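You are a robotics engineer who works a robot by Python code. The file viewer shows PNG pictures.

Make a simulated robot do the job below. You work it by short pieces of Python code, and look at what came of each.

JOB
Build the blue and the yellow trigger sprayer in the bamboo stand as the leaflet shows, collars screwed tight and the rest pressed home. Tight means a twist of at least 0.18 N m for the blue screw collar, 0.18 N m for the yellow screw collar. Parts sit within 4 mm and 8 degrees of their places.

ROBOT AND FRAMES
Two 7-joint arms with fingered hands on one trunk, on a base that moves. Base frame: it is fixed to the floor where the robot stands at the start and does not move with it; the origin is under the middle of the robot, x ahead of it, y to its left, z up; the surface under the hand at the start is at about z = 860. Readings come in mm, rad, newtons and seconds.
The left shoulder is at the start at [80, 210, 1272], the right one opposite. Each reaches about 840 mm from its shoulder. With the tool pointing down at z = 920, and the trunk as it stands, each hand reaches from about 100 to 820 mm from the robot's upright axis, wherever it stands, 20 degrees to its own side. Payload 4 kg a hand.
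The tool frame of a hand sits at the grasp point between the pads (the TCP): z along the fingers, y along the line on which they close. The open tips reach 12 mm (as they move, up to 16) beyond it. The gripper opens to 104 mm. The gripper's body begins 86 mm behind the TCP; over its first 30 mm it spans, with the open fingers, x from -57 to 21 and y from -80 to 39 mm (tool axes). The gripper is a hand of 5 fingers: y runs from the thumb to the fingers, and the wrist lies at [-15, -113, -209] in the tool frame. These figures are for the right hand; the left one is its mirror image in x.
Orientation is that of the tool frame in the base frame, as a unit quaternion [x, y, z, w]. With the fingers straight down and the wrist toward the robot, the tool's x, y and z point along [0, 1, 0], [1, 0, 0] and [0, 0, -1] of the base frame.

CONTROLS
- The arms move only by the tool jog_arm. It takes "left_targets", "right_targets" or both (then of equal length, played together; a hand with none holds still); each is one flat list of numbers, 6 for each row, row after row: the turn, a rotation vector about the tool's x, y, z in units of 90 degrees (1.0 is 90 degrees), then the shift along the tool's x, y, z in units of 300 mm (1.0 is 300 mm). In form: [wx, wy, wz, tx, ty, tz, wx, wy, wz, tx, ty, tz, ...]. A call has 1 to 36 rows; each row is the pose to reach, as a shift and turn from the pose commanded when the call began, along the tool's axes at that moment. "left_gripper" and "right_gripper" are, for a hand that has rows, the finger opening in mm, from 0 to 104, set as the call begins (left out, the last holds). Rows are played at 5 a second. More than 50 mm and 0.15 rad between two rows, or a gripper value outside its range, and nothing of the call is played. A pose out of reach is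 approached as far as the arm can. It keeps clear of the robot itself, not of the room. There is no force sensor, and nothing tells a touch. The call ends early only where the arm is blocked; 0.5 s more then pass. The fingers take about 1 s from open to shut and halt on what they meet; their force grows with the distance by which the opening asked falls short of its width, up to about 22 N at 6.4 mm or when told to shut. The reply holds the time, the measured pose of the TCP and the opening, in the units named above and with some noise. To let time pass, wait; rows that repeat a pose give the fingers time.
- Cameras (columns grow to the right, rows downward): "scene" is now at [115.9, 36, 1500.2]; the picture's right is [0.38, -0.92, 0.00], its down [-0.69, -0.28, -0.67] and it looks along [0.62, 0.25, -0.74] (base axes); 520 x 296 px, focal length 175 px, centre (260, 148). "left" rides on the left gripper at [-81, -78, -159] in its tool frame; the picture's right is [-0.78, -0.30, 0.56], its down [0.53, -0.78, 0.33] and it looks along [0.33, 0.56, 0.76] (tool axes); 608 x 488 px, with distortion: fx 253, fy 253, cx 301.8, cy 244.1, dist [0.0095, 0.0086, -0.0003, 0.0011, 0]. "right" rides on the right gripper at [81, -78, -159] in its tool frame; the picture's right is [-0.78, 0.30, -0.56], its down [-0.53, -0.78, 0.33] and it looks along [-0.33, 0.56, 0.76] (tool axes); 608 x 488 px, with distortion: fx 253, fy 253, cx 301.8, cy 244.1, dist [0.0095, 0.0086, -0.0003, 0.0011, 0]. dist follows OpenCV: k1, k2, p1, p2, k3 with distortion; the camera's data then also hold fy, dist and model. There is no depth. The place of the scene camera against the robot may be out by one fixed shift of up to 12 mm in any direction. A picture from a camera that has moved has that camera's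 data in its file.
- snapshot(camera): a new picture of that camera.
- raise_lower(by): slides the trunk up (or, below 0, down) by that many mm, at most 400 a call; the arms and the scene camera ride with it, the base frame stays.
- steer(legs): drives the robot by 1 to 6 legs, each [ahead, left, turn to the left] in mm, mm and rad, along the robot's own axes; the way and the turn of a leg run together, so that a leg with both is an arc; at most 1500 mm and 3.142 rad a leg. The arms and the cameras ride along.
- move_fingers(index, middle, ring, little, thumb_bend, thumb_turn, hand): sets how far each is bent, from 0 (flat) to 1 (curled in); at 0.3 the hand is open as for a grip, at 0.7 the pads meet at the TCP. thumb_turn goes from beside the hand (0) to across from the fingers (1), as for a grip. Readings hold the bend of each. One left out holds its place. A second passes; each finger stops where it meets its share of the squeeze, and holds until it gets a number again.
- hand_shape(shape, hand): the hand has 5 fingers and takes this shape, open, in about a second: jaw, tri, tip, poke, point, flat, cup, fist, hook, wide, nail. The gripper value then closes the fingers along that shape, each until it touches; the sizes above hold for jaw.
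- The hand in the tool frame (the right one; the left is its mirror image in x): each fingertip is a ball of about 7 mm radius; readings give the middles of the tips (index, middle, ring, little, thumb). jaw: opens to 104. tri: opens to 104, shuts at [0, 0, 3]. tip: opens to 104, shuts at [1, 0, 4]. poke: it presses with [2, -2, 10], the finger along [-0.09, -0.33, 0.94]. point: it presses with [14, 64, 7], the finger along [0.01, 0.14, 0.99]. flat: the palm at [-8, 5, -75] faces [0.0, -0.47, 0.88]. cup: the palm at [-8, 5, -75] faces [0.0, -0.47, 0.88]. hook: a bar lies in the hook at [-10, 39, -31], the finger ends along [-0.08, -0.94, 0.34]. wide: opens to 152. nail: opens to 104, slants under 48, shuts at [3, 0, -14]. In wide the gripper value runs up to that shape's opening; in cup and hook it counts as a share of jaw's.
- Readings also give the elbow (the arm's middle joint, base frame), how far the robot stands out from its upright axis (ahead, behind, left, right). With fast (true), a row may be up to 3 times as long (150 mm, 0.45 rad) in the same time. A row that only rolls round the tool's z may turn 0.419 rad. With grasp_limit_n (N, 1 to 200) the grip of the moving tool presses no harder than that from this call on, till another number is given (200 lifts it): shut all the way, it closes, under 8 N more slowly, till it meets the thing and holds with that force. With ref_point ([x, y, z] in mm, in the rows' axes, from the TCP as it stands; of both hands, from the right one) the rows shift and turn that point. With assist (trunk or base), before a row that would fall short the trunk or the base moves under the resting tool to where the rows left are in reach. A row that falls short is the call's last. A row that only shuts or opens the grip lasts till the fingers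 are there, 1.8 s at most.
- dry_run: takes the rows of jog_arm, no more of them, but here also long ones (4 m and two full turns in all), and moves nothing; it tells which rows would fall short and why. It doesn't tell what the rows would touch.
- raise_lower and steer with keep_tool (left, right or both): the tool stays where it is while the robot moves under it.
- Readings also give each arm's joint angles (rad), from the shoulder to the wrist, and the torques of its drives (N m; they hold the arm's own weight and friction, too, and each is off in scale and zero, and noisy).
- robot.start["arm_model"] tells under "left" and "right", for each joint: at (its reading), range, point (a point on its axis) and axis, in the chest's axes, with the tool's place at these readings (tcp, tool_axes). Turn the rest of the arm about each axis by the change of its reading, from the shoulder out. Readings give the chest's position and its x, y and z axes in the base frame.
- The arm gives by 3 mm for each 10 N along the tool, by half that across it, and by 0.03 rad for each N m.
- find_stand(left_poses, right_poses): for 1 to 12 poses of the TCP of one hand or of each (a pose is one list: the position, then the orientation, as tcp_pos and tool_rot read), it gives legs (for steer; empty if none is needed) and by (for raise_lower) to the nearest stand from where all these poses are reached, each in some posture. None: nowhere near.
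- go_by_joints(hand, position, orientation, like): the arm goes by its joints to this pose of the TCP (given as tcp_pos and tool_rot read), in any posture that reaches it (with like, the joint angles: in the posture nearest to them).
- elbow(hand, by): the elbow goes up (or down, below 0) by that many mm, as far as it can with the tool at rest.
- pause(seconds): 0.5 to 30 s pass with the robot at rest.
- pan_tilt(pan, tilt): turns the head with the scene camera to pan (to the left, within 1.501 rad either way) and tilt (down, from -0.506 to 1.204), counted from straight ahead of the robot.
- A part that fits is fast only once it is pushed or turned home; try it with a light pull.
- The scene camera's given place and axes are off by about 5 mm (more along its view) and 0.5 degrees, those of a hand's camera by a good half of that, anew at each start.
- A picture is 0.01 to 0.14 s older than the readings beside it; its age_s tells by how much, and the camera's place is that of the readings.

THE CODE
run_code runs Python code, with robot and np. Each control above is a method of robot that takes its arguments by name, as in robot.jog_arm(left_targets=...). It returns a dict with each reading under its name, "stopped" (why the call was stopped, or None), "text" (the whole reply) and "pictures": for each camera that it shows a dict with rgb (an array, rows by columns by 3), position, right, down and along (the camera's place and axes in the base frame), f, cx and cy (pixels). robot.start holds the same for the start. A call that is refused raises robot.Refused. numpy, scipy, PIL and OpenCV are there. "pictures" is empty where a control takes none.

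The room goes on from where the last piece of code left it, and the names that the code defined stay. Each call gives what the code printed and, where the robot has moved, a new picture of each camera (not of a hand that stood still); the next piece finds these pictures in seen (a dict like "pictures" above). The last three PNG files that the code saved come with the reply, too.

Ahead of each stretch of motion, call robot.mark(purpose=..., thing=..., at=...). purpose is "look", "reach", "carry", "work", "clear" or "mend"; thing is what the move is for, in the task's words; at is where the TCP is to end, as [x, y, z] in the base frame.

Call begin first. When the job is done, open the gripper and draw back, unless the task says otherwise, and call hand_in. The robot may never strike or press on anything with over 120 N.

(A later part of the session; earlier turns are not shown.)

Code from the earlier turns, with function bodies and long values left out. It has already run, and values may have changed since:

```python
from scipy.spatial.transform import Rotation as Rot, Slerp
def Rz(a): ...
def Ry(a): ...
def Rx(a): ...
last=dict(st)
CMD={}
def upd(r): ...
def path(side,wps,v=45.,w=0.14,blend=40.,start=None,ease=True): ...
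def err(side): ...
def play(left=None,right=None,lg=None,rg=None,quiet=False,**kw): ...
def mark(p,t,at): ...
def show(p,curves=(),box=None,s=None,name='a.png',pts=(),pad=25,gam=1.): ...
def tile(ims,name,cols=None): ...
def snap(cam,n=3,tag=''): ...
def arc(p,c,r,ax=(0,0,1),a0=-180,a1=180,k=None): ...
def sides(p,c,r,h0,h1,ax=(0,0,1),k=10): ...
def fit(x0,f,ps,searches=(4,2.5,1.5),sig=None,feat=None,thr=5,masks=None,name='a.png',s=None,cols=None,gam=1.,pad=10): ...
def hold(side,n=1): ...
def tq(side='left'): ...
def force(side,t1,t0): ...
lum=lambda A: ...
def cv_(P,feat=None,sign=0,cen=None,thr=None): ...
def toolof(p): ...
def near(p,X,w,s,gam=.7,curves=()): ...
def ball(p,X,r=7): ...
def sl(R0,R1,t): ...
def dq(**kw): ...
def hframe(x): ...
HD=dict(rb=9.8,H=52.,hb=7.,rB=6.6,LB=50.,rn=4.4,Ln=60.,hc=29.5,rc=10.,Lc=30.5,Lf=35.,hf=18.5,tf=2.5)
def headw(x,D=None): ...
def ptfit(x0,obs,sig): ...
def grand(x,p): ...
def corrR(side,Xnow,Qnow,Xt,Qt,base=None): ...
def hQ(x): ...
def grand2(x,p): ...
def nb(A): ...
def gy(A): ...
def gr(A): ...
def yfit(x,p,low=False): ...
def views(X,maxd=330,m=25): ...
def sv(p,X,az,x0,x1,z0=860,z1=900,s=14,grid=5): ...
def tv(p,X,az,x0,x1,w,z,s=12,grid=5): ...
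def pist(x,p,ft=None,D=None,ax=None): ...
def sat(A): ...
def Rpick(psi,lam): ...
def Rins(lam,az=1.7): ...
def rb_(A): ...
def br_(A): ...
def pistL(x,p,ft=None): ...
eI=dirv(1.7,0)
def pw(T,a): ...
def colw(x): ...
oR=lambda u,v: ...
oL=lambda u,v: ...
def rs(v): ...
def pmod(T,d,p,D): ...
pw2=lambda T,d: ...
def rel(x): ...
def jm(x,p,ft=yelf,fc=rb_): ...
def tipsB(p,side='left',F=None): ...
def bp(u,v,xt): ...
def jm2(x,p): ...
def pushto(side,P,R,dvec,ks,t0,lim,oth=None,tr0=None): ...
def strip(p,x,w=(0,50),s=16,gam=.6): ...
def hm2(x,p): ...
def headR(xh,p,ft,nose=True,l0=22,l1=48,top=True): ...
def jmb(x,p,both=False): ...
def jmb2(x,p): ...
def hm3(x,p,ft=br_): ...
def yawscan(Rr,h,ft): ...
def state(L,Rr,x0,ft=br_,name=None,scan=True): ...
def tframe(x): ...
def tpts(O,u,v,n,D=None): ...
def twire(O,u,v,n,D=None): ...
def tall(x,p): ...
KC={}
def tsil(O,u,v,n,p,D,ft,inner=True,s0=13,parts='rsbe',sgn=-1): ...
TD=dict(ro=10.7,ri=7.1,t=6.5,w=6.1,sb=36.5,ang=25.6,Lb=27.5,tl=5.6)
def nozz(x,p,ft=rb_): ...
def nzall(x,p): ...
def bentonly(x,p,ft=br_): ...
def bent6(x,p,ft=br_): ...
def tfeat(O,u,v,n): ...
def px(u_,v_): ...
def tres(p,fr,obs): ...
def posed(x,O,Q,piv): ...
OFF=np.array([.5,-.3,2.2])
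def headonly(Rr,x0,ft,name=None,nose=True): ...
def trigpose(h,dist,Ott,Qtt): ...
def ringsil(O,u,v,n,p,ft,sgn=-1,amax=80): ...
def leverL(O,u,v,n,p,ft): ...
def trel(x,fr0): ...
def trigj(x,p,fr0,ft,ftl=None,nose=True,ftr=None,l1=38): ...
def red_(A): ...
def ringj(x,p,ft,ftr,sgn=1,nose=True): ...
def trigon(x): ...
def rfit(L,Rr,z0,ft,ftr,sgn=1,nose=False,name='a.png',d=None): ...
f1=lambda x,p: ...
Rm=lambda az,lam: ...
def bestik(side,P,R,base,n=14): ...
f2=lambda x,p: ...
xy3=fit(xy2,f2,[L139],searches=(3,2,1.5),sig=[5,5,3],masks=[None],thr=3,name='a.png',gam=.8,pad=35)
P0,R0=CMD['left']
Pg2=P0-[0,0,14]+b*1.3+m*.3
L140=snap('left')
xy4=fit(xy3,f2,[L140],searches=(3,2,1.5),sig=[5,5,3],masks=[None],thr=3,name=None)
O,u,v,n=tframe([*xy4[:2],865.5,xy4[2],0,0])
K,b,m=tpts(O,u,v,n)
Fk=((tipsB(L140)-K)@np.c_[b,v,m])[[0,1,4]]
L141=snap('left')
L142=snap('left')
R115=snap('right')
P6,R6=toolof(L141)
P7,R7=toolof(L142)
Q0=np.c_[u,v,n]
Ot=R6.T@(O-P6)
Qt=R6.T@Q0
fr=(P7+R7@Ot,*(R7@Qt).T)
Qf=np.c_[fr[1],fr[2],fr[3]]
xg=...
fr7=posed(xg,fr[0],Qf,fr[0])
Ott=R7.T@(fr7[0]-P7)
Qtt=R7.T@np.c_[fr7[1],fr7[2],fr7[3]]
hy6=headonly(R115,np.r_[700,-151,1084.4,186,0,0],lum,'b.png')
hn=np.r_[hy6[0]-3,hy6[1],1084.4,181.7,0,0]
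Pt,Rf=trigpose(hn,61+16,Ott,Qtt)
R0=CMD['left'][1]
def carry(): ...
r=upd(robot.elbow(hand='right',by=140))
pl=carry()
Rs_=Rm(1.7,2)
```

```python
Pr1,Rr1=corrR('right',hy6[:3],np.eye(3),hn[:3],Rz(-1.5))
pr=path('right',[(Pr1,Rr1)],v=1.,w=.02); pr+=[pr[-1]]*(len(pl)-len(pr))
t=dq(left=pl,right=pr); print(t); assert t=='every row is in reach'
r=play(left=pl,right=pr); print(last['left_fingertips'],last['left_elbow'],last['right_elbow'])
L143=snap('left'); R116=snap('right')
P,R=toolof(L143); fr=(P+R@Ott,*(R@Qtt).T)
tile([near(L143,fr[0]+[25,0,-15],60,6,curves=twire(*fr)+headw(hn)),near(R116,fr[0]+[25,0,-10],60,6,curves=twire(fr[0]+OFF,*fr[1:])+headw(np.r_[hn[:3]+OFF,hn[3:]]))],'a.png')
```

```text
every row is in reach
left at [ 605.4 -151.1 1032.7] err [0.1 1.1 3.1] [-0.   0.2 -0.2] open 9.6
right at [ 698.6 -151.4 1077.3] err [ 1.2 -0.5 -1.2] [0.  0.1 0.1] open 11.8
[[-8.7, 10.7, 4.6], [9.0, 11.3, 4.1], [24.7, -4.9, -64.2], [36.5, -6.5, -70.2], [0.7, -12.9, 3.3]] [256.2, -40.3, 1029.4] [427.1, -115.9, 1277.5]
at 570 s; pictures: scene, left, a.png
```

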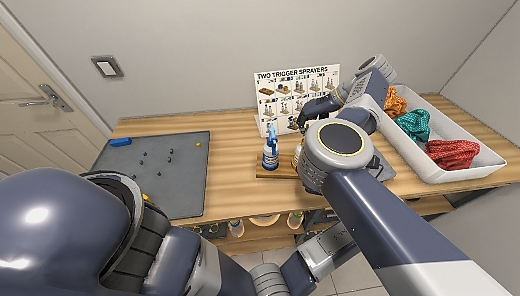

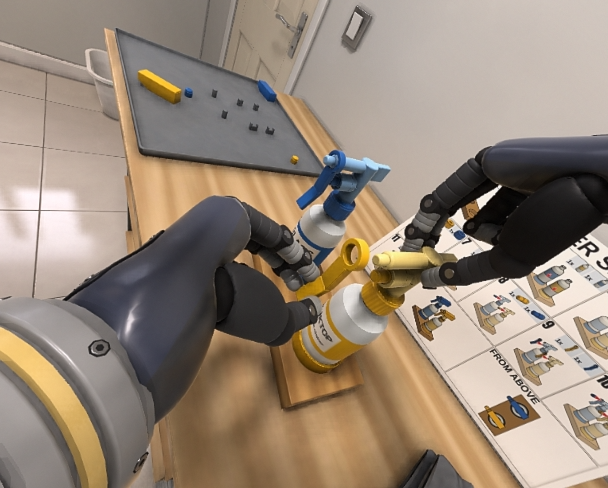

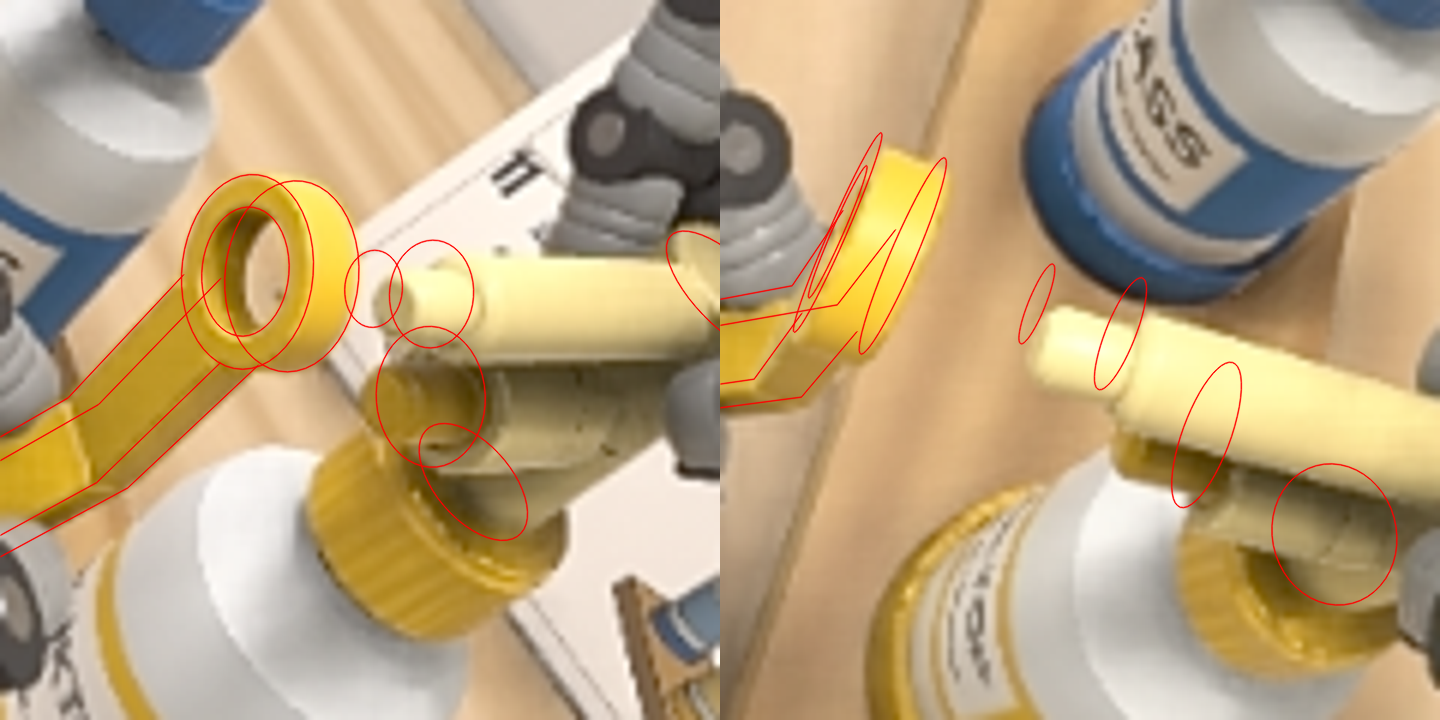

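```python
def byel(A): return -np.asarray(A,float)[...,2]
def trigy(x,p,fr0,nose=True,l1=48):
    h=np.r_[x[6:10],x[13],.0]; off=(OFF+x[10:13]) if p['cam']=='right' else np.zeros(3)
    Q=np.c_[fr0[1],fr0[2],fr0[3]]; fr=posed(x[:6],fr0[0],Q,fr0[0]); T,e,s,a=hframe(np.r_[h[:3]+off,h[3:]]); B=T-a*HD['hb']
    if p['cam']=='right':
        return ringsil(fr[0]+off,*fr[1:],p,byel)+headR(np.r_[h[:3]+off,h[3:]],p,lum,nose=nose,l1=l1)
    o=tsil(*fr,p,TD,byel,parts='rs',inner=nose); Ct=T-a*51.5
    sd=sides(p,B,HD['rB'],18,l1-3,e,k=14); k=0 if (sd[0][0]-B)@a>(sd[1][0]-B)@a else 1
    o+=[cv_(sd[k][:8],lum,-1,B+e*30),cv_(sd[1-k],lum,-1,B+e*30)]
    if nose: o+=[cv_(arc(p,B+e*(HD['Ln']-.4),HD['rn']-.3,e,a0=110,a1=270),byel,-1,B+e*57)]
    o+=[cv_(q,byel,-1,Ct-a*10) for q in sides(p,Ct,17.5,-18,-6,a,k=8)]+[cv_(arc(p,Ct-a*21.3,17.3,a,a0=-70,a1=70),rb_,-1,Ct-a*10)]
    return o
def trely(x,fr0):
    h=np.r_[x[6:10],x[13],0]; Q=np.c_[fr0[1],fr0[2],fr0[3]]; fr=posed(x[:6],fr0[0],Q,fr0[0]); T,e,s,a=hframe(h); B=T-a*HD['hb']
    Qd=np.c_[-a,np.cross(e,-a),e]; Qn=np.c_[fr[1],fr[2],fr[3]]; H=np.c_[-e,-s,a]
    print('ring back rel head axis (in,left,up)',np.round((fr[0]-B)@H,1),'rot about (in,left,up)',np.round(np.degrees(Rot.from_matrix(Qn@Qd.T).as_rotvec())@H,1))
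    return fr,h,Qn,Qd,B,e
KC.clear(); sgy=[2,2,2,4,4,4,3,3,1.5,6,2,2,2,.7]
x0=np.r_[np.zeros(6),700,-149.5,1085,186,0,-1.3,0,0]
w1=fit(x0,lambda x,p:trigy(x,p,fr),[L143,R116],searches=(4,2.5,1.5),sig=sgy,masks=[None]*2,thr=3,name='a.png',gam=.8,s=7,cols=2)
trely(w1,fr);
```

```text
fit [   0.2    1.     0.7    2.3   -3.3    2.1  698.3 -150.3 1086.4  185.1    1.9    0.1   -2.6    0.1] sd [0.7 0.6 0.9 0.9 1.1 1.1 0.9 0.5 0.8 0.3 0.9 0.7 1.2 0.2] med 0.16 n 221
ring back rel head axis (in,left,up) [-76.4   3.5  -0.8] rot about (in,left,up) [-2.   3.6 -6. ]
at 570 s; pictures: none, as the robot has not moved
```

View /workdir/runs/start0/a.png

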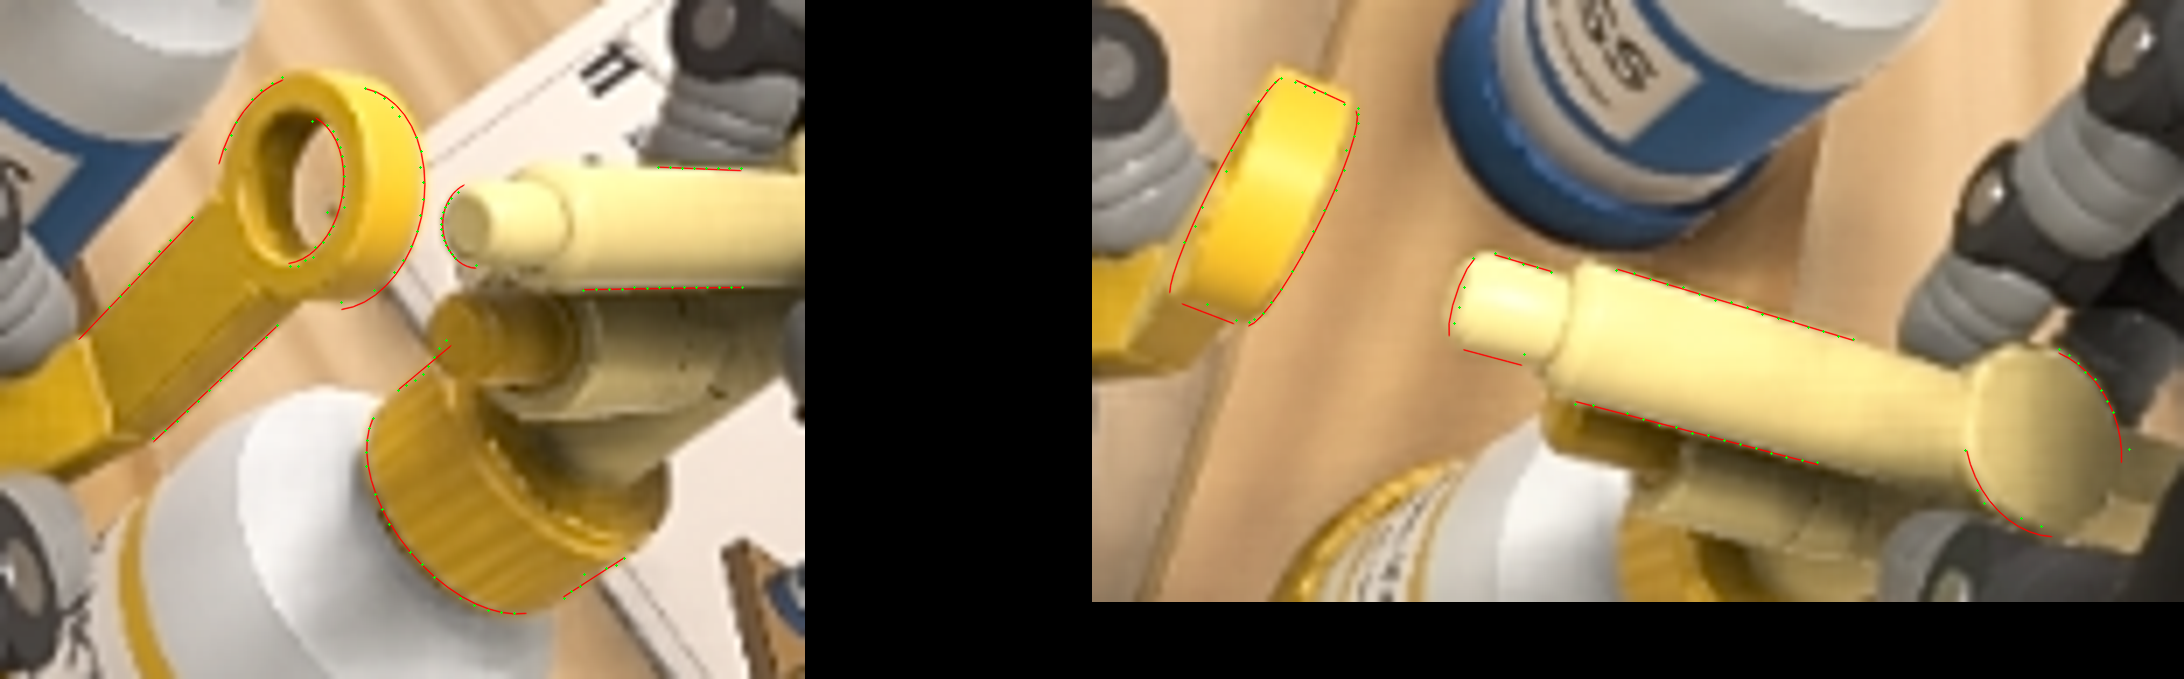

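```python
fr1,h,Qn,Qd,B,e=trely(w1,fr)
dy=181.7-h[3]; Pr1,Rr1=corrR('right',h[:3],np.eye(3),h[:3],Rz(dy))
en=Rz(dy)@e; Qdn=Rz(dy)@Qd
Qtg=sl(Qn,Qdn,.8)
P1,R1=corrR('left',fr1[0],Qn,B+en*64,Qtg); print(P1-CMD['left'][0])
mark('work','yellow trigger',P1-en*21)
r=play(left=path('left',[(P1,R1)],v=5,w=.03,ease=False),right=path('right',[(Pr1,Rr1)],w=.03,ease=False)); print(last['left_fingertips'])
L144=snap('left'); R117=snap('right')
fr2=(B+en*64,*Qtg.T); KC.clear()
x0=np.r_[np.zeros(6),w1[6:]]; x0[9]=181.7
w2=fit(x0,lambda x,p:trigy(x,p,fr2,nose=False,l1=45),[L144,R117],searches=(4,2.5,1.5),sig=sgy,masks=[None]*2,thr=3,name='a.png',gam=.8,s=6,cols=2)
trely(w2,fr2);
```

```text
ring back rel head axis (in,left,up) [-76.4   3.5  -0.8] rot about (in,left,up) [-2.   3.6 -6. ]
[14.9  2.4  0.1]
left at [ 619.8 -149.2 1029.9] err [-0.4  0.6  0.3] [-0.1  0.2 -0.3] open 9.6
right at [ 697.7 -151.3 1077. ] err [ 0.3 -0.5 -1.5] [0.1 0.2 0.3] open 11.8
[[-8.7, 10.7, 4.6], [9.0, 11.3, 4.1], [24.7, -4.9, -64.2], [36.5, -6.5, -70.2], [0.7, -12.9, 3.3]]
fit [  -0.6    0.3    2.6    1.6    0.     0.7  696.2 -151.5 1087.2  181.7    2.9    1.1   -3.2    1. ] sd [0.7 0.6 0.9 1.2 1.6 1.4 1.3 0.5 0.7 0.5 0.9 0.8 1.6 0.8] med 0.14 n 171
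ring back rel head axis (in,left,up) [-64.6   0.9   0.9] rot about (in,left,up) [-1.1  1.6 -2.1]
at 571 s; pictures: scene, right, left, a.png
```

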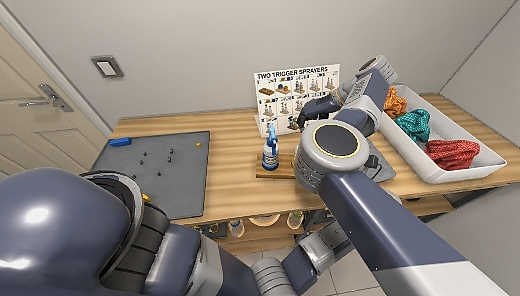

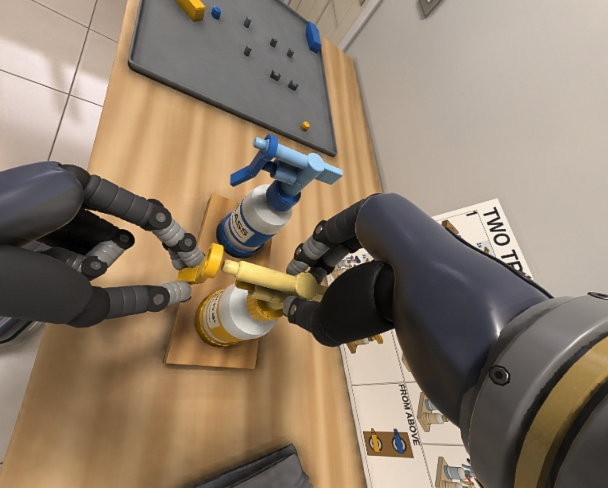

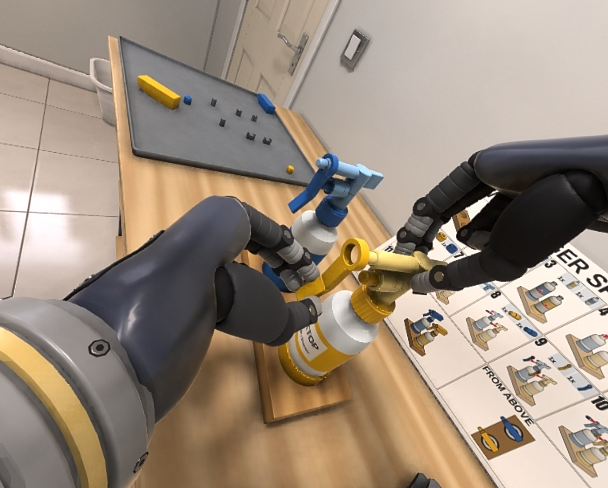

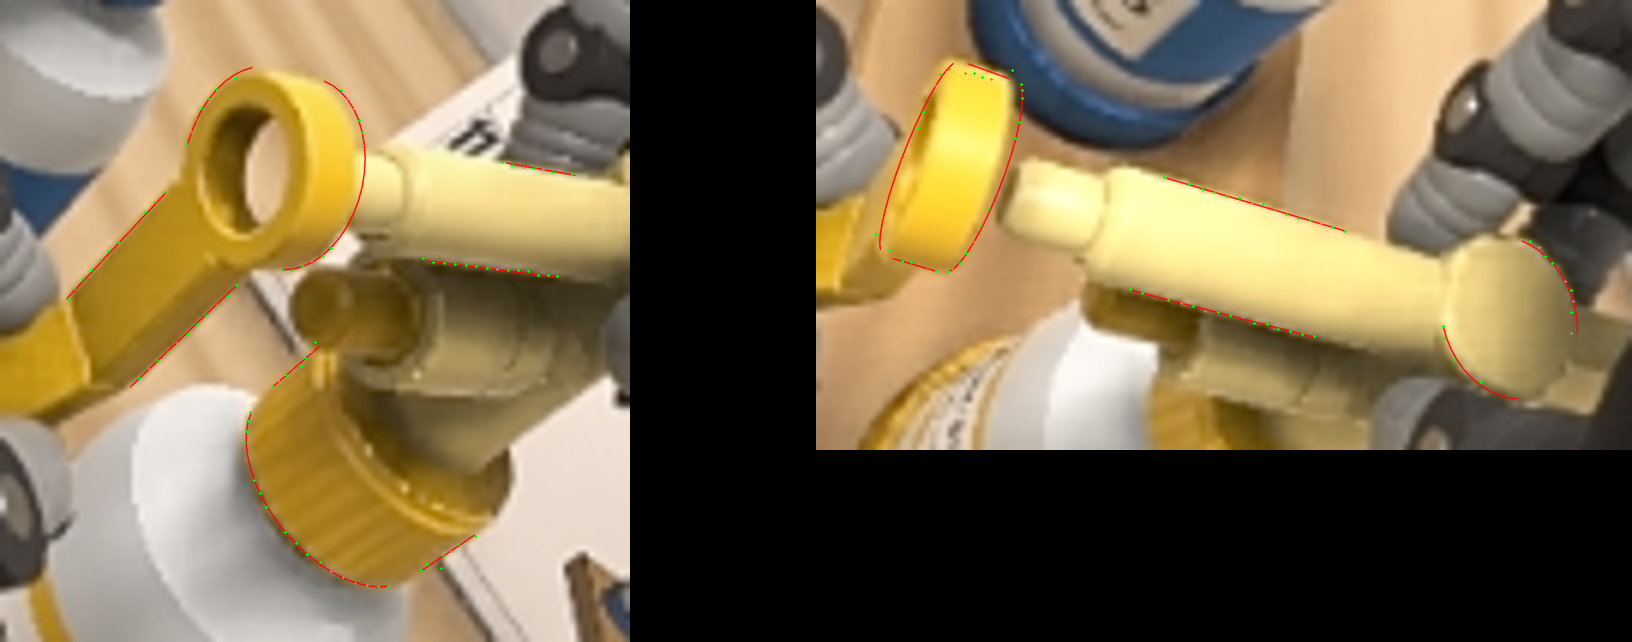

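```python
def trigy2(x,p,fr0,tipL=True):
    h=np.r_[x[6:10],x[13],.0]; off=(OFF+x[10:13]) if p['cam']=='right' else np.zeros(3)
    Q=np.c_[fr0[1],fr0[2],fr0[3]]; fr=posed(x[:6],fr0[0],Q,fr0[0]); T,e,s,a=hframe(np.r_[h[:3]+off,h[3:]]); B=T-a*HD['hb']; C=T-a*HD['hc']
    Lr=x[14]; root=[cv_(arc(p,B+e*(Lr+.45),4.6,e,a0=-55,a1=55,k=12),lum,1,B+e*30),cv_(arc(p,B+e*(Lr-.45),4.6,e,a0=-55,a1=55,k=12),lum,1,B+e*90)]
    O,u,v,n=fr[0]+off,*fr[1:]
    if p['cam']=='right':
        return ringsil(O,u,v,n,p,byel)[2:]+[cv_(q,rb_,-1,O) for q in sides(p,O,TD['ro'],1,5.5,n,k=6)]+headR(np.r_[h[:3]+off,h[3:]],p,lum,nose=True,l1=48)+root
    o=tsil(*fr,p,TD,byel,parts='rs',inner=False)+[cv_(arc(p,O+n*6.5,7.35,n,a0=110,a1=250),lum,1,O+n*6.5)]
    sd=sides(p,B,HD['rB'],18,45,e,k=14); k=0 if (sd[0][0]-B)@a>(sd[1][0]-B)@a else 1
    o+=[cv_(sd[k][:8],lum,-1,B+e*30),cv_(sd[1-k],lum,-1,B+e*30)]+root
    if tipL: o+=[cv_(arc(p,B+e*(HD['Ln']-.4),HD['rn']-.3,e,a0=110,a1=270),byel,-1,B+e*57)]
    return o
sg3=[1,1,1,3,3,3,3,3,3,6,3,3,3,.4,.3]
KC.clear(); w1b=fit(np.r_[np.zeros(6),w1[6:13],0,51.5],lambda x,p:trigy2(x,p,fr),[L143,R116],searches=(2.5,1.5,1.2),sig=sg3,masks=[None]*2,thr=3,name='a.png',gam=.8,s=7,cols=1); trely(w1b,fr)
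P,R=toolof(L144); fr2=(P+R@Ott,*(R@Qtt).T)
KC.clear(); w2b=fit(np.r_[np.zeros(6),w2[6:13],0,w1b[14]],lambda x,p:trigy2(x,p,fr2,False),[L144,R117],searches=(3,2,1.5,1.2),sig=sg3,masks=[None]*2,thr=3,name='b.png',gam=.8,s=7,cols=1); trely(w2b,fr2)
print(toolof(L143)[0],toolof(L144)[0],fr[0],fr2[0])
```

```text
fit [   0.3    0.3    0.     2.2   -1.8    1.7  698.4 -150.1 1086.3  185.3    1.3   -0.2   -2.     0.    52. ] sd [0.6 0.5 0.7 0.9 0.9 0.9 0.8 0.5 0.6 0.4 0.6 0.5 1.  0.4 0.3] med 0.13 n 201
ring back rel head axis (in,left,up) [-75.8   4.1  -0.7] rot about (in,left,up) [-1.7  2.2 -6. ]
fit [  -1.4    0.5    0.6    1.6   -1.1    1.1  696.9 -151.2 1086.8  182.3    2.6    1.3   -3.4    0.1   52.2] sd [1.  0.8 1.1 1.5 1.2 1.1 1.2 0.8 0.8 0.5 1.  0.8 1.2 0.5 0.5] med 0.16 n 189
ring back rel head axis (in,left,up) [-64.4   2.    0.1] rot about (in,left,up) [ 0.6 -1.5 -0.5]
[ 606.5 -152.5 1031.1] [ 619.5 -150.  1029.9] [ 622.6 -152.7 1079.8] [ 633.1 -151.2 1079.4]
at 571 s; pictures: a.png, b.png
```

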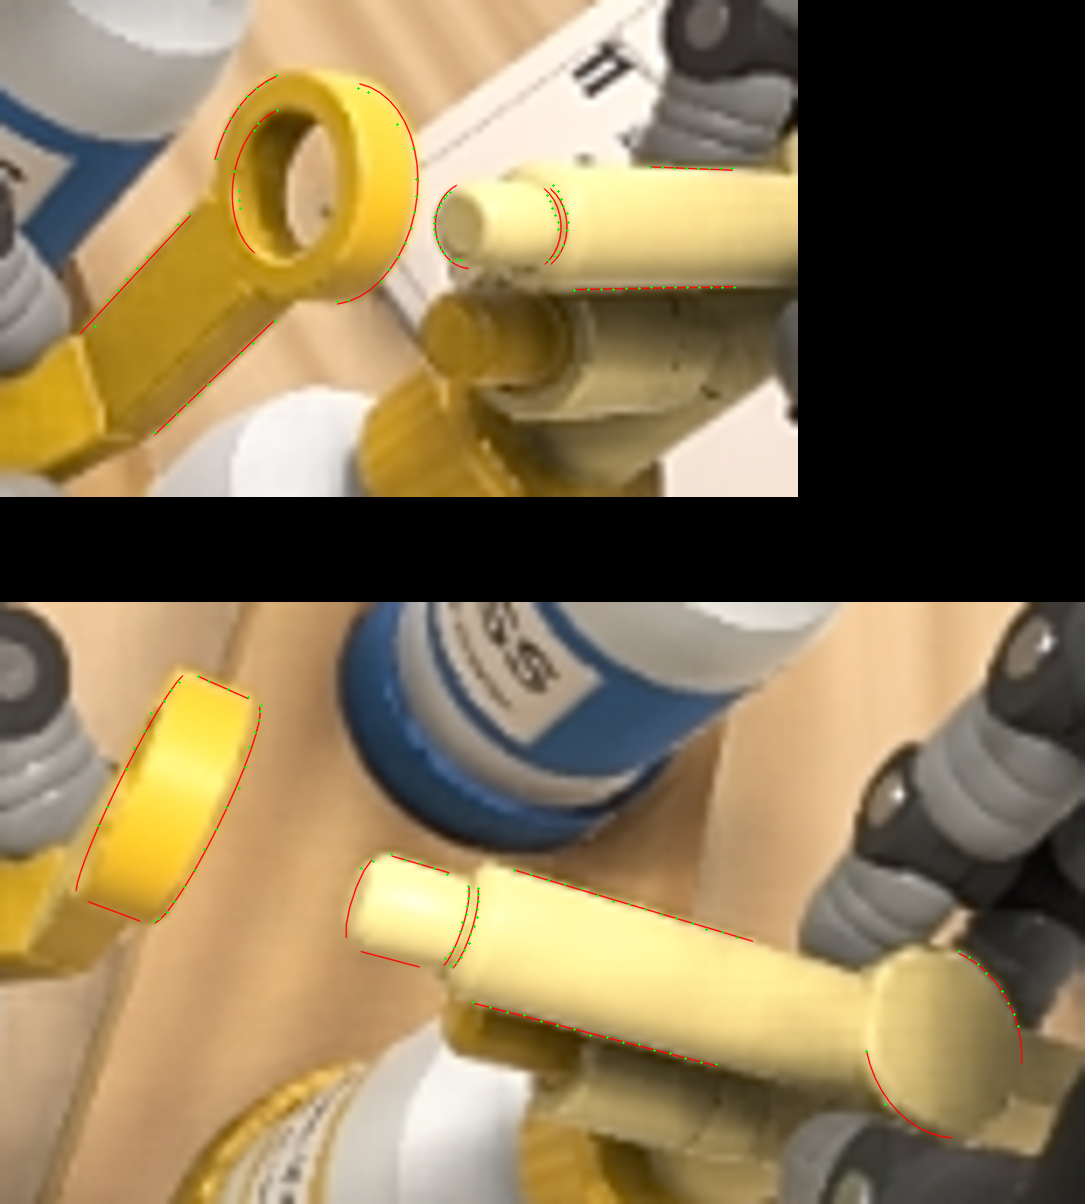

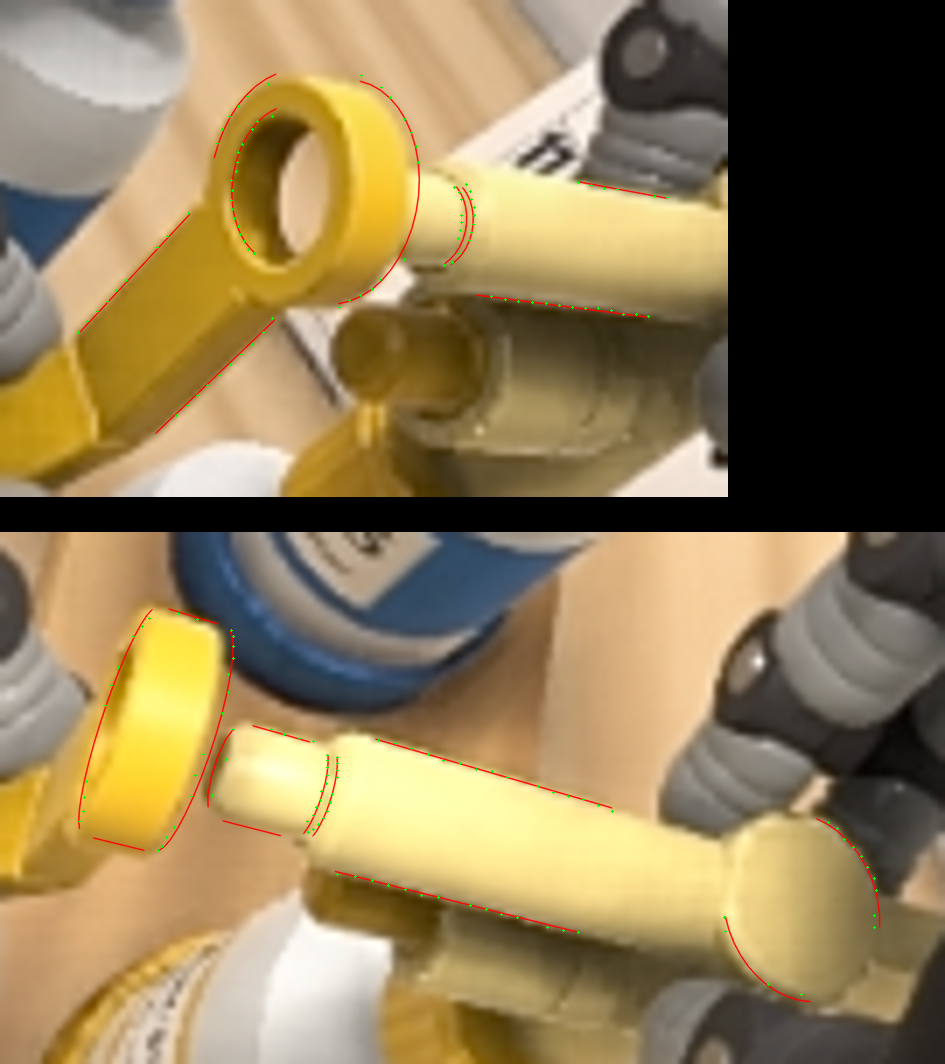

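```python
fr1,h,Qn,Qd,B,e=trely(w2b,fr2); ein=-e; lf=np.cross([0,0,1],ein)
P0,R0=CMD['left']; Pa=P0-lf*2.3+[0,0,.6]
r=play(left=[(Pa+ein*k,R0) for k in (0,2,5,8,10.5)]); print(last['left_fingertips'])
L145=snap('left'); R118=snap('right')
P,R=toolof(L145); fr3=(P+R@Ott,*(R@Qtt).T)
def trigy3(x,p,fr0):
    h=np.r_[x[6:10],x[13],.0]; off=(OFF+x[10:13]) if p['cam']=='right' else np.zeros(3)
    Q=np.c_[fr0[1],fr0[2],fr0[3]]; fr=posed(x[:6],fr0[0],Q,fr0[0]); T,e,s,a=hframe(np.r_[h[:3]+off,h[3:]]); B=T-a*HD['hb']
    O,u,v,n=fr[0]+off,*fr[1:]
    if p['cam']=='right':
        return ringsil(O,u,v,n,p,byel)[2:]+[cv_(q,rb_,-1,O) for q in sides(p,O,TD['ro'],1,5.5,n,k=6)]+headR(np.r_[h[:3]+off,h[3:]],p,lum,nose=False,l1=45)
    o=tsil(*fr,p,TD,byel,parts='rs',inner=False)+[cv_(arc(p,O+n*6.5,7.35,n,a0=110,a1=250),lum,1,O+n*6.5)]
    sd=sides(p,B,HD['rB'],18,42,e,k=14); k=0 if (sd[0][0]-B)@a>(sd[1][0]-B)@a else 1
    o+=[cv_(sd[k][:8],lum,-1,B+e*30),cv_(sd[1-k],lum,-1,B+e*30)]
    return o+[cv_(arc(p,B+e*(HD['Ln']-.4),HD['rn']-.3,e,a0=100,a1=270),lum,-1,B+e*57)]
KC.clear(); w3=fit(np.r_[w2b[:6],w2b[6:]],lambda x,p:trigy3(x,p,fr3),[L145,R118],searches=(3,2,1.5,1.2),sig=sg3,masks=[None]*2,thr=3,name='b.png',gam=.8,s=8,cols=1); trely(w3,fr3);
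```

```text
ring back rel head axis (in,left,up) [-64.4   2.    0.1] rot about (in,left,up) [ 0.6 -1.5 -0.5]
left at [ 629.  -151.5 1030.9] err [-1.7  0.1  0.7] [0.2 0.4 0.2] open 9.6
[[-8.7, 10.7, 4.6], [9.0, 11.3, 4.1], [24.7, -4.9, -64.2], [36.5, -6.5, -70.2], [0.7, -12.9, 3.3]]
fit [  -1.1    0.6    0.4    0.6   -1.4    0.8  696.6 -151.4 1086.6  182.     3.     1.2   -3.2    0.1   52.2] sd [0.6 0.5 0.6 1.5 1.2 1.1 0.9 0.8 0.8 0.6 0.7 0.7 1.2 0.4 0.3] med 0.17 n 155
ring back rel head axis (in,left,up) [-53.8  -0.5   0.4] rot about (in,left,up) [ 1.  -1.1  1.3]
at 573 s; pictures: scene, left, b.png
```

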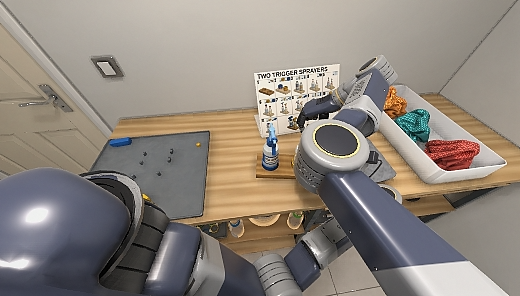

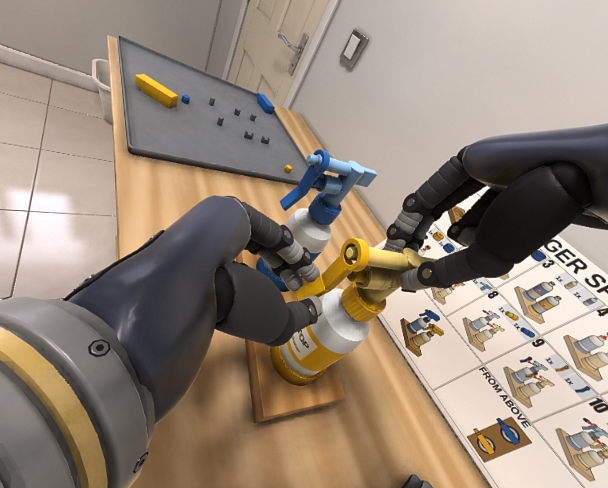

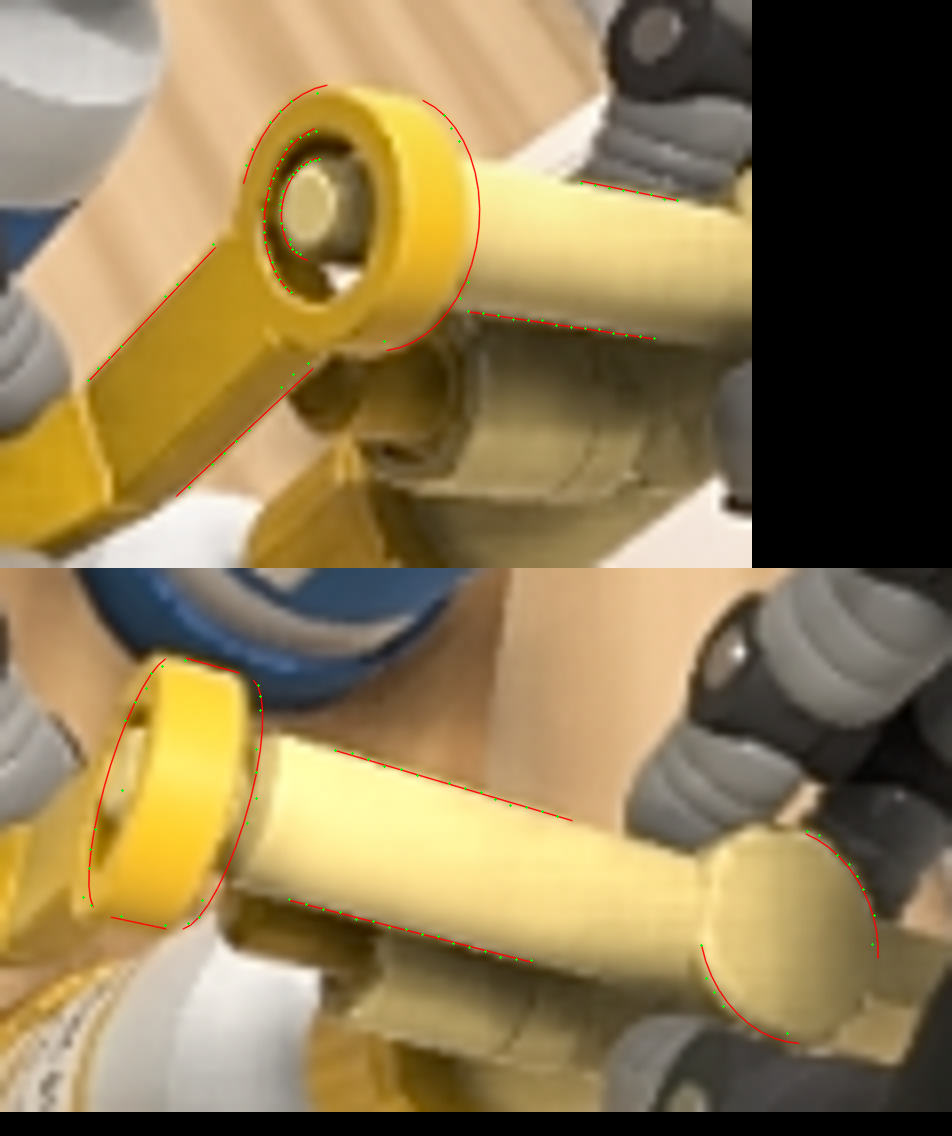

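```python
P0,R0=CMD['left']; Pa=P0+lf*.5+[0,0,-.2]; t0=tq('left'); tr0=tq('right')
r=play(left=[(Pa+ein*k,R0) for k in (1,3,5,7,9,11)])
print(last['left_fingertips'],force('left',tq('left'),t0),force('right',tq('right'),tr0))
L146=snap('left'); R119=snap('right')
B=hframe(np.r_[w3[6:10],0,0])[0]-[0,0,6]
tile([near(L146,B+e*40,42,9),near(R119,B+e*35,48,8)],'a.png')
```

```text
left at [ 642.2 -150.3 1031.8] err [0.5 0.4 1.7] [0.2 0.4 0.2] open 7.7
[[-8.7, 10.7, 4.6], [9.0, 11.3, 4.1], [24.7, -4.9, -64.2], [36.5, -6.5, -70.2], [-0.2, -13.3, 3.5]] [ 2.3 -0.8  1.3] [-0.3 -0.5 -0.4]
at 574 s; pictures: scene, left, a.png
```

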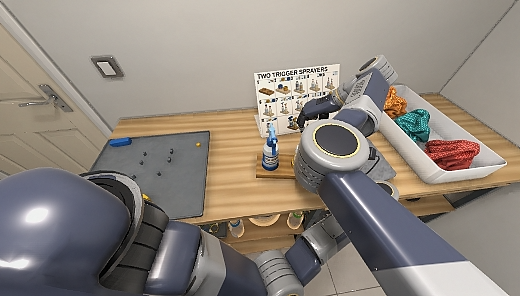

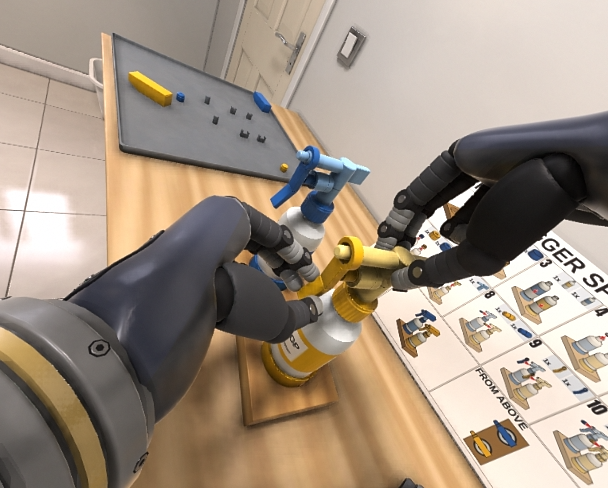

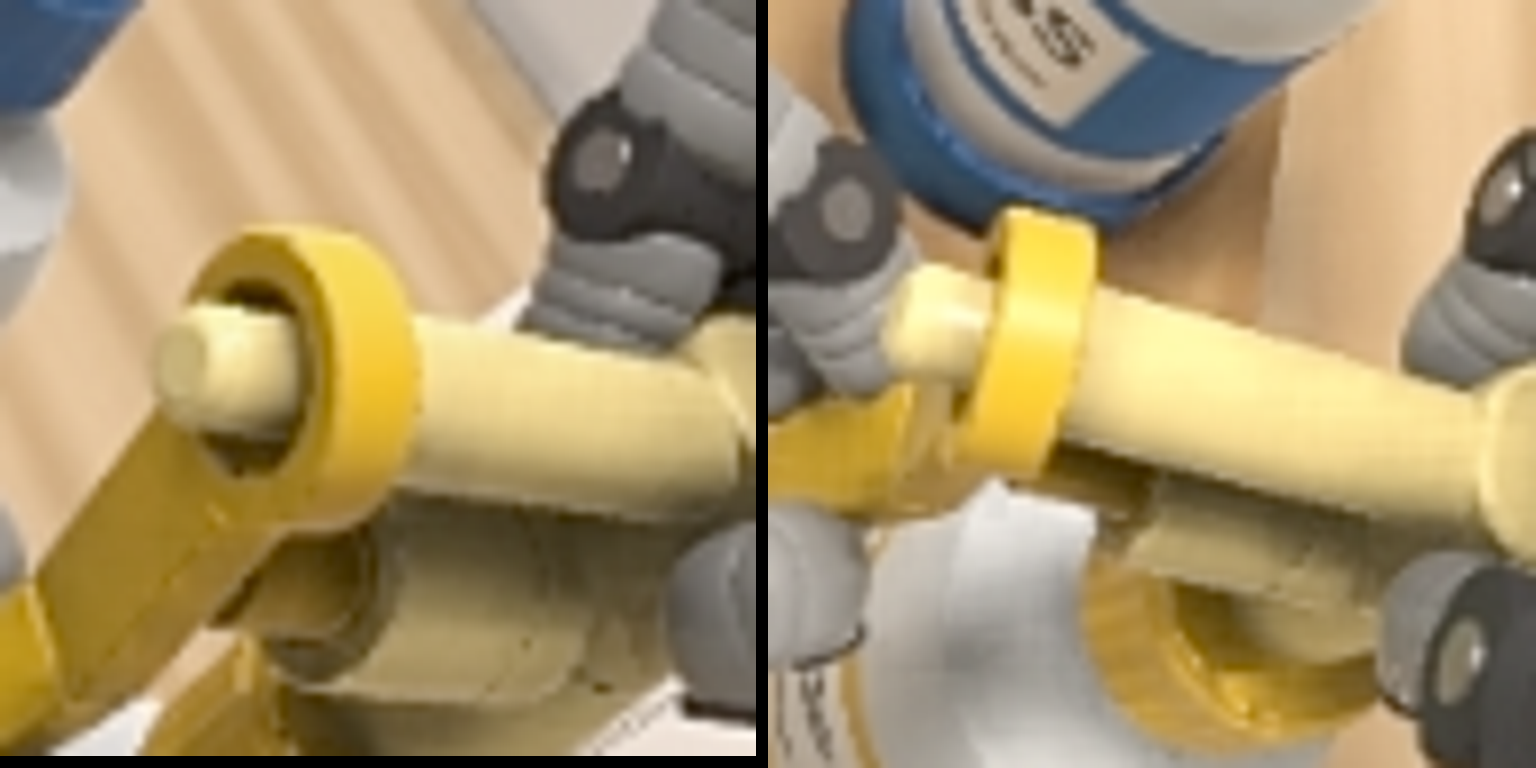

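```python
P0,R0=CMD['left']
r=play(left=[(P0-ein*1,R0),(P0-ein*2,R0)]+[(P0-ein*k,R0) for k in (6,13,21)],lg=22,quiet=True)
h=np.r_[w3[6:10],0,0]; T,e,s,a=hframe(h); B=T-a*HD['hb']; ein=-e; lf=-s
Rs=Rm(h[3]-180,2); Bt=np.array([0,.8,3.5]); Pq=B+e*72-Rs@Bt
pl=path('left',[(Pq,Rs)],v=16,w=.11)
t=dq(left=pl+[(Pq+ein*25,Rs)]); print(t); assert t=='every row is in reach'
r=play(left=pl,lg=7); print(last['left_fingertips'])
L147=snap('left'); R120=snap('right')
def ringy(x,p,nose=True):
    "head x,y,z,yaw | ring dist, pitch, yaw, roll | right offset"
    off=(OFF+x[8:11]) if p['cam']=='right' else np.zeros(3); h=np.r_[x[:3]+off,x[3],0,0]; T,e,s,a=hframe(h); B=T-a*HD['hb']
    fr=trigony(x); O,u,v,n=fr[0]+off,*fr[1:]
    if p['cam']=='right':
        return ringsil(O,u,v,n,p,byel)[2:]+[cv_(q,rb_,-1,O) for q in sides(p,O,TD['ro'],1,5.5,n,k=6)]+headR(h,p,lum,nose=nose,l1=38)
    Ct=T-a*51.5; sd=sides(p,B,HD['rB'],18,36,e,k=14); k=0 if (sd[0][0]-B)@a>(sd[1][0]-B)@a else 1
    return tsil(O,u,v,n,p,TD,byel,parts='rsb',inner=False)+[cv_(sd[k][:8],lum,-1,B+e*30),cv_(sd[1-k],lum,-1,B+e*30)]+[cv_(q,byel,-1,Ct-a*10) for q in sides(p,Ct,17.5,-18,-6,a,k=8)]+[cv_(arc(p,Ct-a*21.3,17.3,a,a0=-70,a1=70),rb_,-1,Ct-a*10)]
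def trigony(x):
    T,e,s,a=hframe(np.r_[x[:4],0,0]); Qd=np.c_[-a,np.cross(e,-a),e]; Q=Qd@Rz(x[7])@Ry(x[5])@Rx(x[6])
    return (T-a*HD['hb']+e*(x[4]+3.25)-Q[:,2]*3.25,*Q.T)
def rfity(L,Rr,z0,nose=False,name='a.png',d=None):
    z0=np.array(z0,float); z0[3]=yawscan(Rr,np.r_[z0[:4],0,0,OFF+z0[8:11]],lum); KC.clear()
    if d: z0[4]=d
    z=fit(z0,lambda x,p:ringy(x,p,nose),[L,Rr],searches=(4,2.5,1.5),sig=[3,3,1.5,6,3,4,4,4,2,2,2],masks=[None]*2,thr=3,name=name,gam=.8,s=6,cols=2,pad=12)
    T,e,s,a=hframe(np.r_[z[:4],0,0]); B=T-a*HD['hb']; print('tips rel barrel axis',((tipsB(L)-B)@np.c_[-e,-s,a])[[0,1,4]]); return z
zy1=rfity(L147,R120,np.r_[w3[6:10],46.5,3,0,0,w3[10:13]],nose=True)
```

```text
every row is in reach
left at [ 620.9 -155.8 1080.8] err [-0.3 -0.9  0.1] [-0.3  0.3  0.1] open 8.4
[[-8.8, 10.1, 4.4], [9.0, 10.7, 4.6], [24.4, -7.5, -54.3], [36.3, -8.2, -62.2], [-0.8, -12.3, 2.4]]
fit [ 696.4 -152.  1086.1  182.6   48.3    8.4    2.4   -6.4    3.7    2.3   -3. ] sd [1.2 0.5 0.6 0.4 0.4 1.5 1.8 2.1 1.2 0.7 1.1] med 0.15 n 139
tips rel barrel axis [[-70.9   9.    9.3]
 [-71.4   9.5  -8.5]
 [-73.5 -13.5   1.5]]
at 578 s; pictures: scene, left, a.png
```

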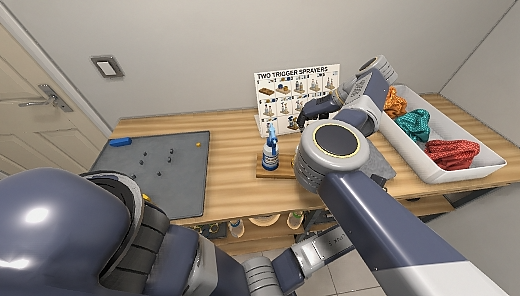

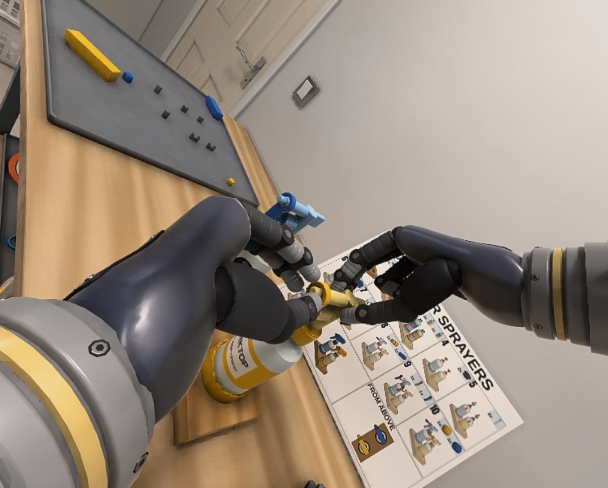

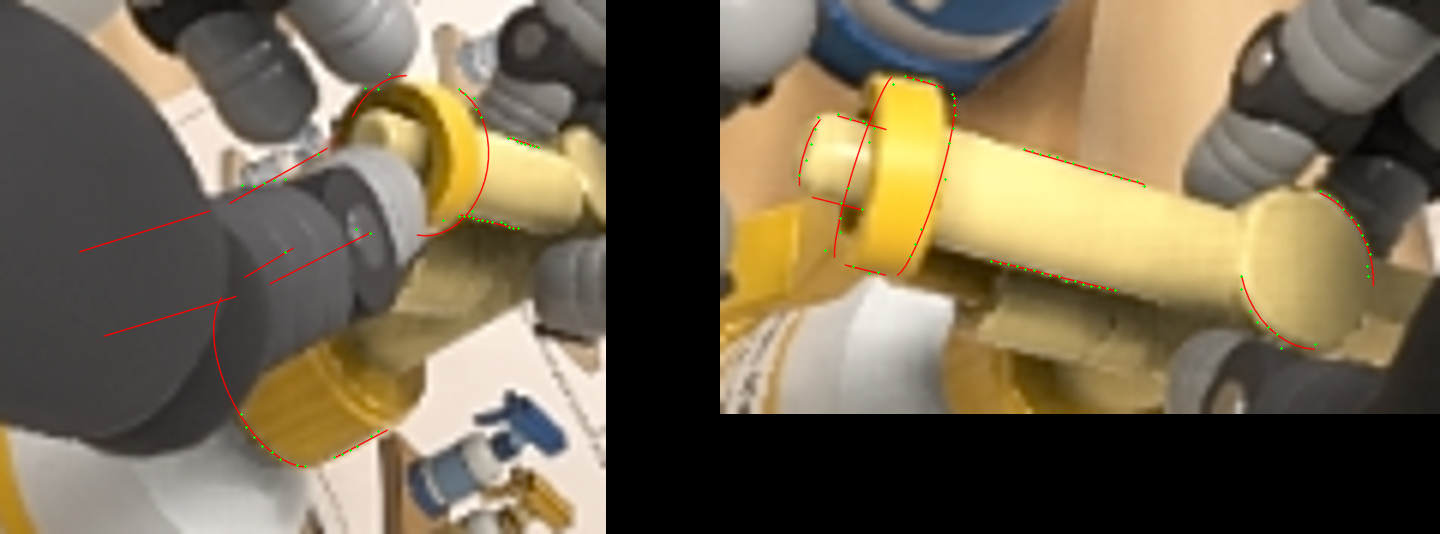

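```python
F=tipsB(L147)+OFF+zy1[8:11]
show(R120,[ball(R120,f) for f in F[[0,1,4]]]+headw(np.r_[zy1[:3]+OFF+zy1[8:11],zy1[3],0,0])[2:4],pad=12,s=9,name='a.png',gam=.8);
```

```text
a.png box (174, 220, 253, 305) scale 9
at 578 s; pictures: a.png
```

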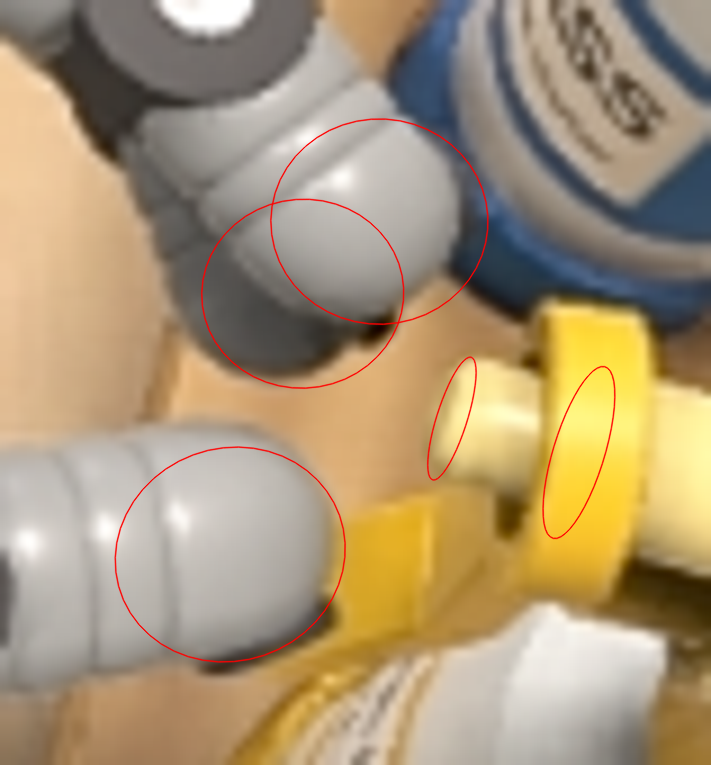

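```python
T,e,s,a=hframe(np.r_[zy1[:4],0,0]); ein=-e; lf=-s; P0,R0=CMD['left']; Ps=P0+lf*.3+[0,0,-.4]; PR0,RR0=CMD['right']
r=play(left=[(Ps+ein*k,R0) for k in (3,6,8.5)],quiet=True); t0=tq('left'); tr0=tq('right')
r=play(left=[(Ps+ein*k,R0) for k in (11,13,15,17,19,21)],right=[(PR0-ein*k,RR0) for k in (0,0,0,0,.7,1.5)])
print(force('left',tq('left'),t0),force('right',tq('right'),tr0),last['left_fingertips'],last['right_fingertips'],last['right_elbow'])
L148=snap('left'); R121=snap('right')
def ringR(Rr,z0,ft,fr_,sgn,nose=False,name='a.png',z=1086.6):
    "right camera alone: head x,y,yaw | ring dist, pitch, yaw"
    z0=np.array(z0,float); z0[2]=yawscan(Rr,np.r_[z0[:2],z,z0[2],0,0,0,0,0],ft); KC.clear()
    def f(x,p):
        h=np.r_[x[:2],z,x[2],0,0]; O,u,v,n=trigony(np.r_[h[:4],x[3:6],0])
        return ringsil(O,u,v,n,p,fr_,sgn)[2:]+[cv_(q,fr_ if sgn>0 else rb_,sgn,O) for q in sides(p,O,TD['ro'],1,5.5,n,k=6)]+headR(h,p,ft,nose=nose,l1=38)
    return fit(z0,f,[Rr],searches=(5,3,1.5),sig=[4,4,6,3,3,3],masks=[None],thr=3,name=name,gam=.8,s=8,pad=22)
q1=ringR(R121,[703,-150,183,43.5,0,0],lum,byel,-1,z=1085.3)
```

```text
left at [ 641.1 -153.7 1081.7] err [-1.1 -0.   1.4] [-0.2  0.4  0.1] open 6.5
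right at [ 698.4 -151.1 1077.3] err [ 2.5 -0.2 -1.2] [ 0.1 -0.   0.3] open 11.8
[6.4 0.4 0.7] [-4.6  0.3  0.8] [[-8.8, 10.1, 4.4], [8.4, 8.9, 2.9], [24.4, -7.5, -54.3], [36.3, -8.2, -62.2], [0.5, -11.6, 2.8]] [[7.7, 12.9, 3.9], [-10.2, 12.7, 3.2], [-24.0, -5.2, -65.4], [-36.4, -6.3, -70.7], [-2.1, -12.8, 2.6]] [420.5, -111.9, 1275.2]
fit [ 701.6 -149.9  184.5   41.5   -0.5   -2.4] sd [0.4 0.3 0.5 0.5 2.2 3.5] med 0.19 n 68
at 580 s; pictures: scene, left, a.png
```

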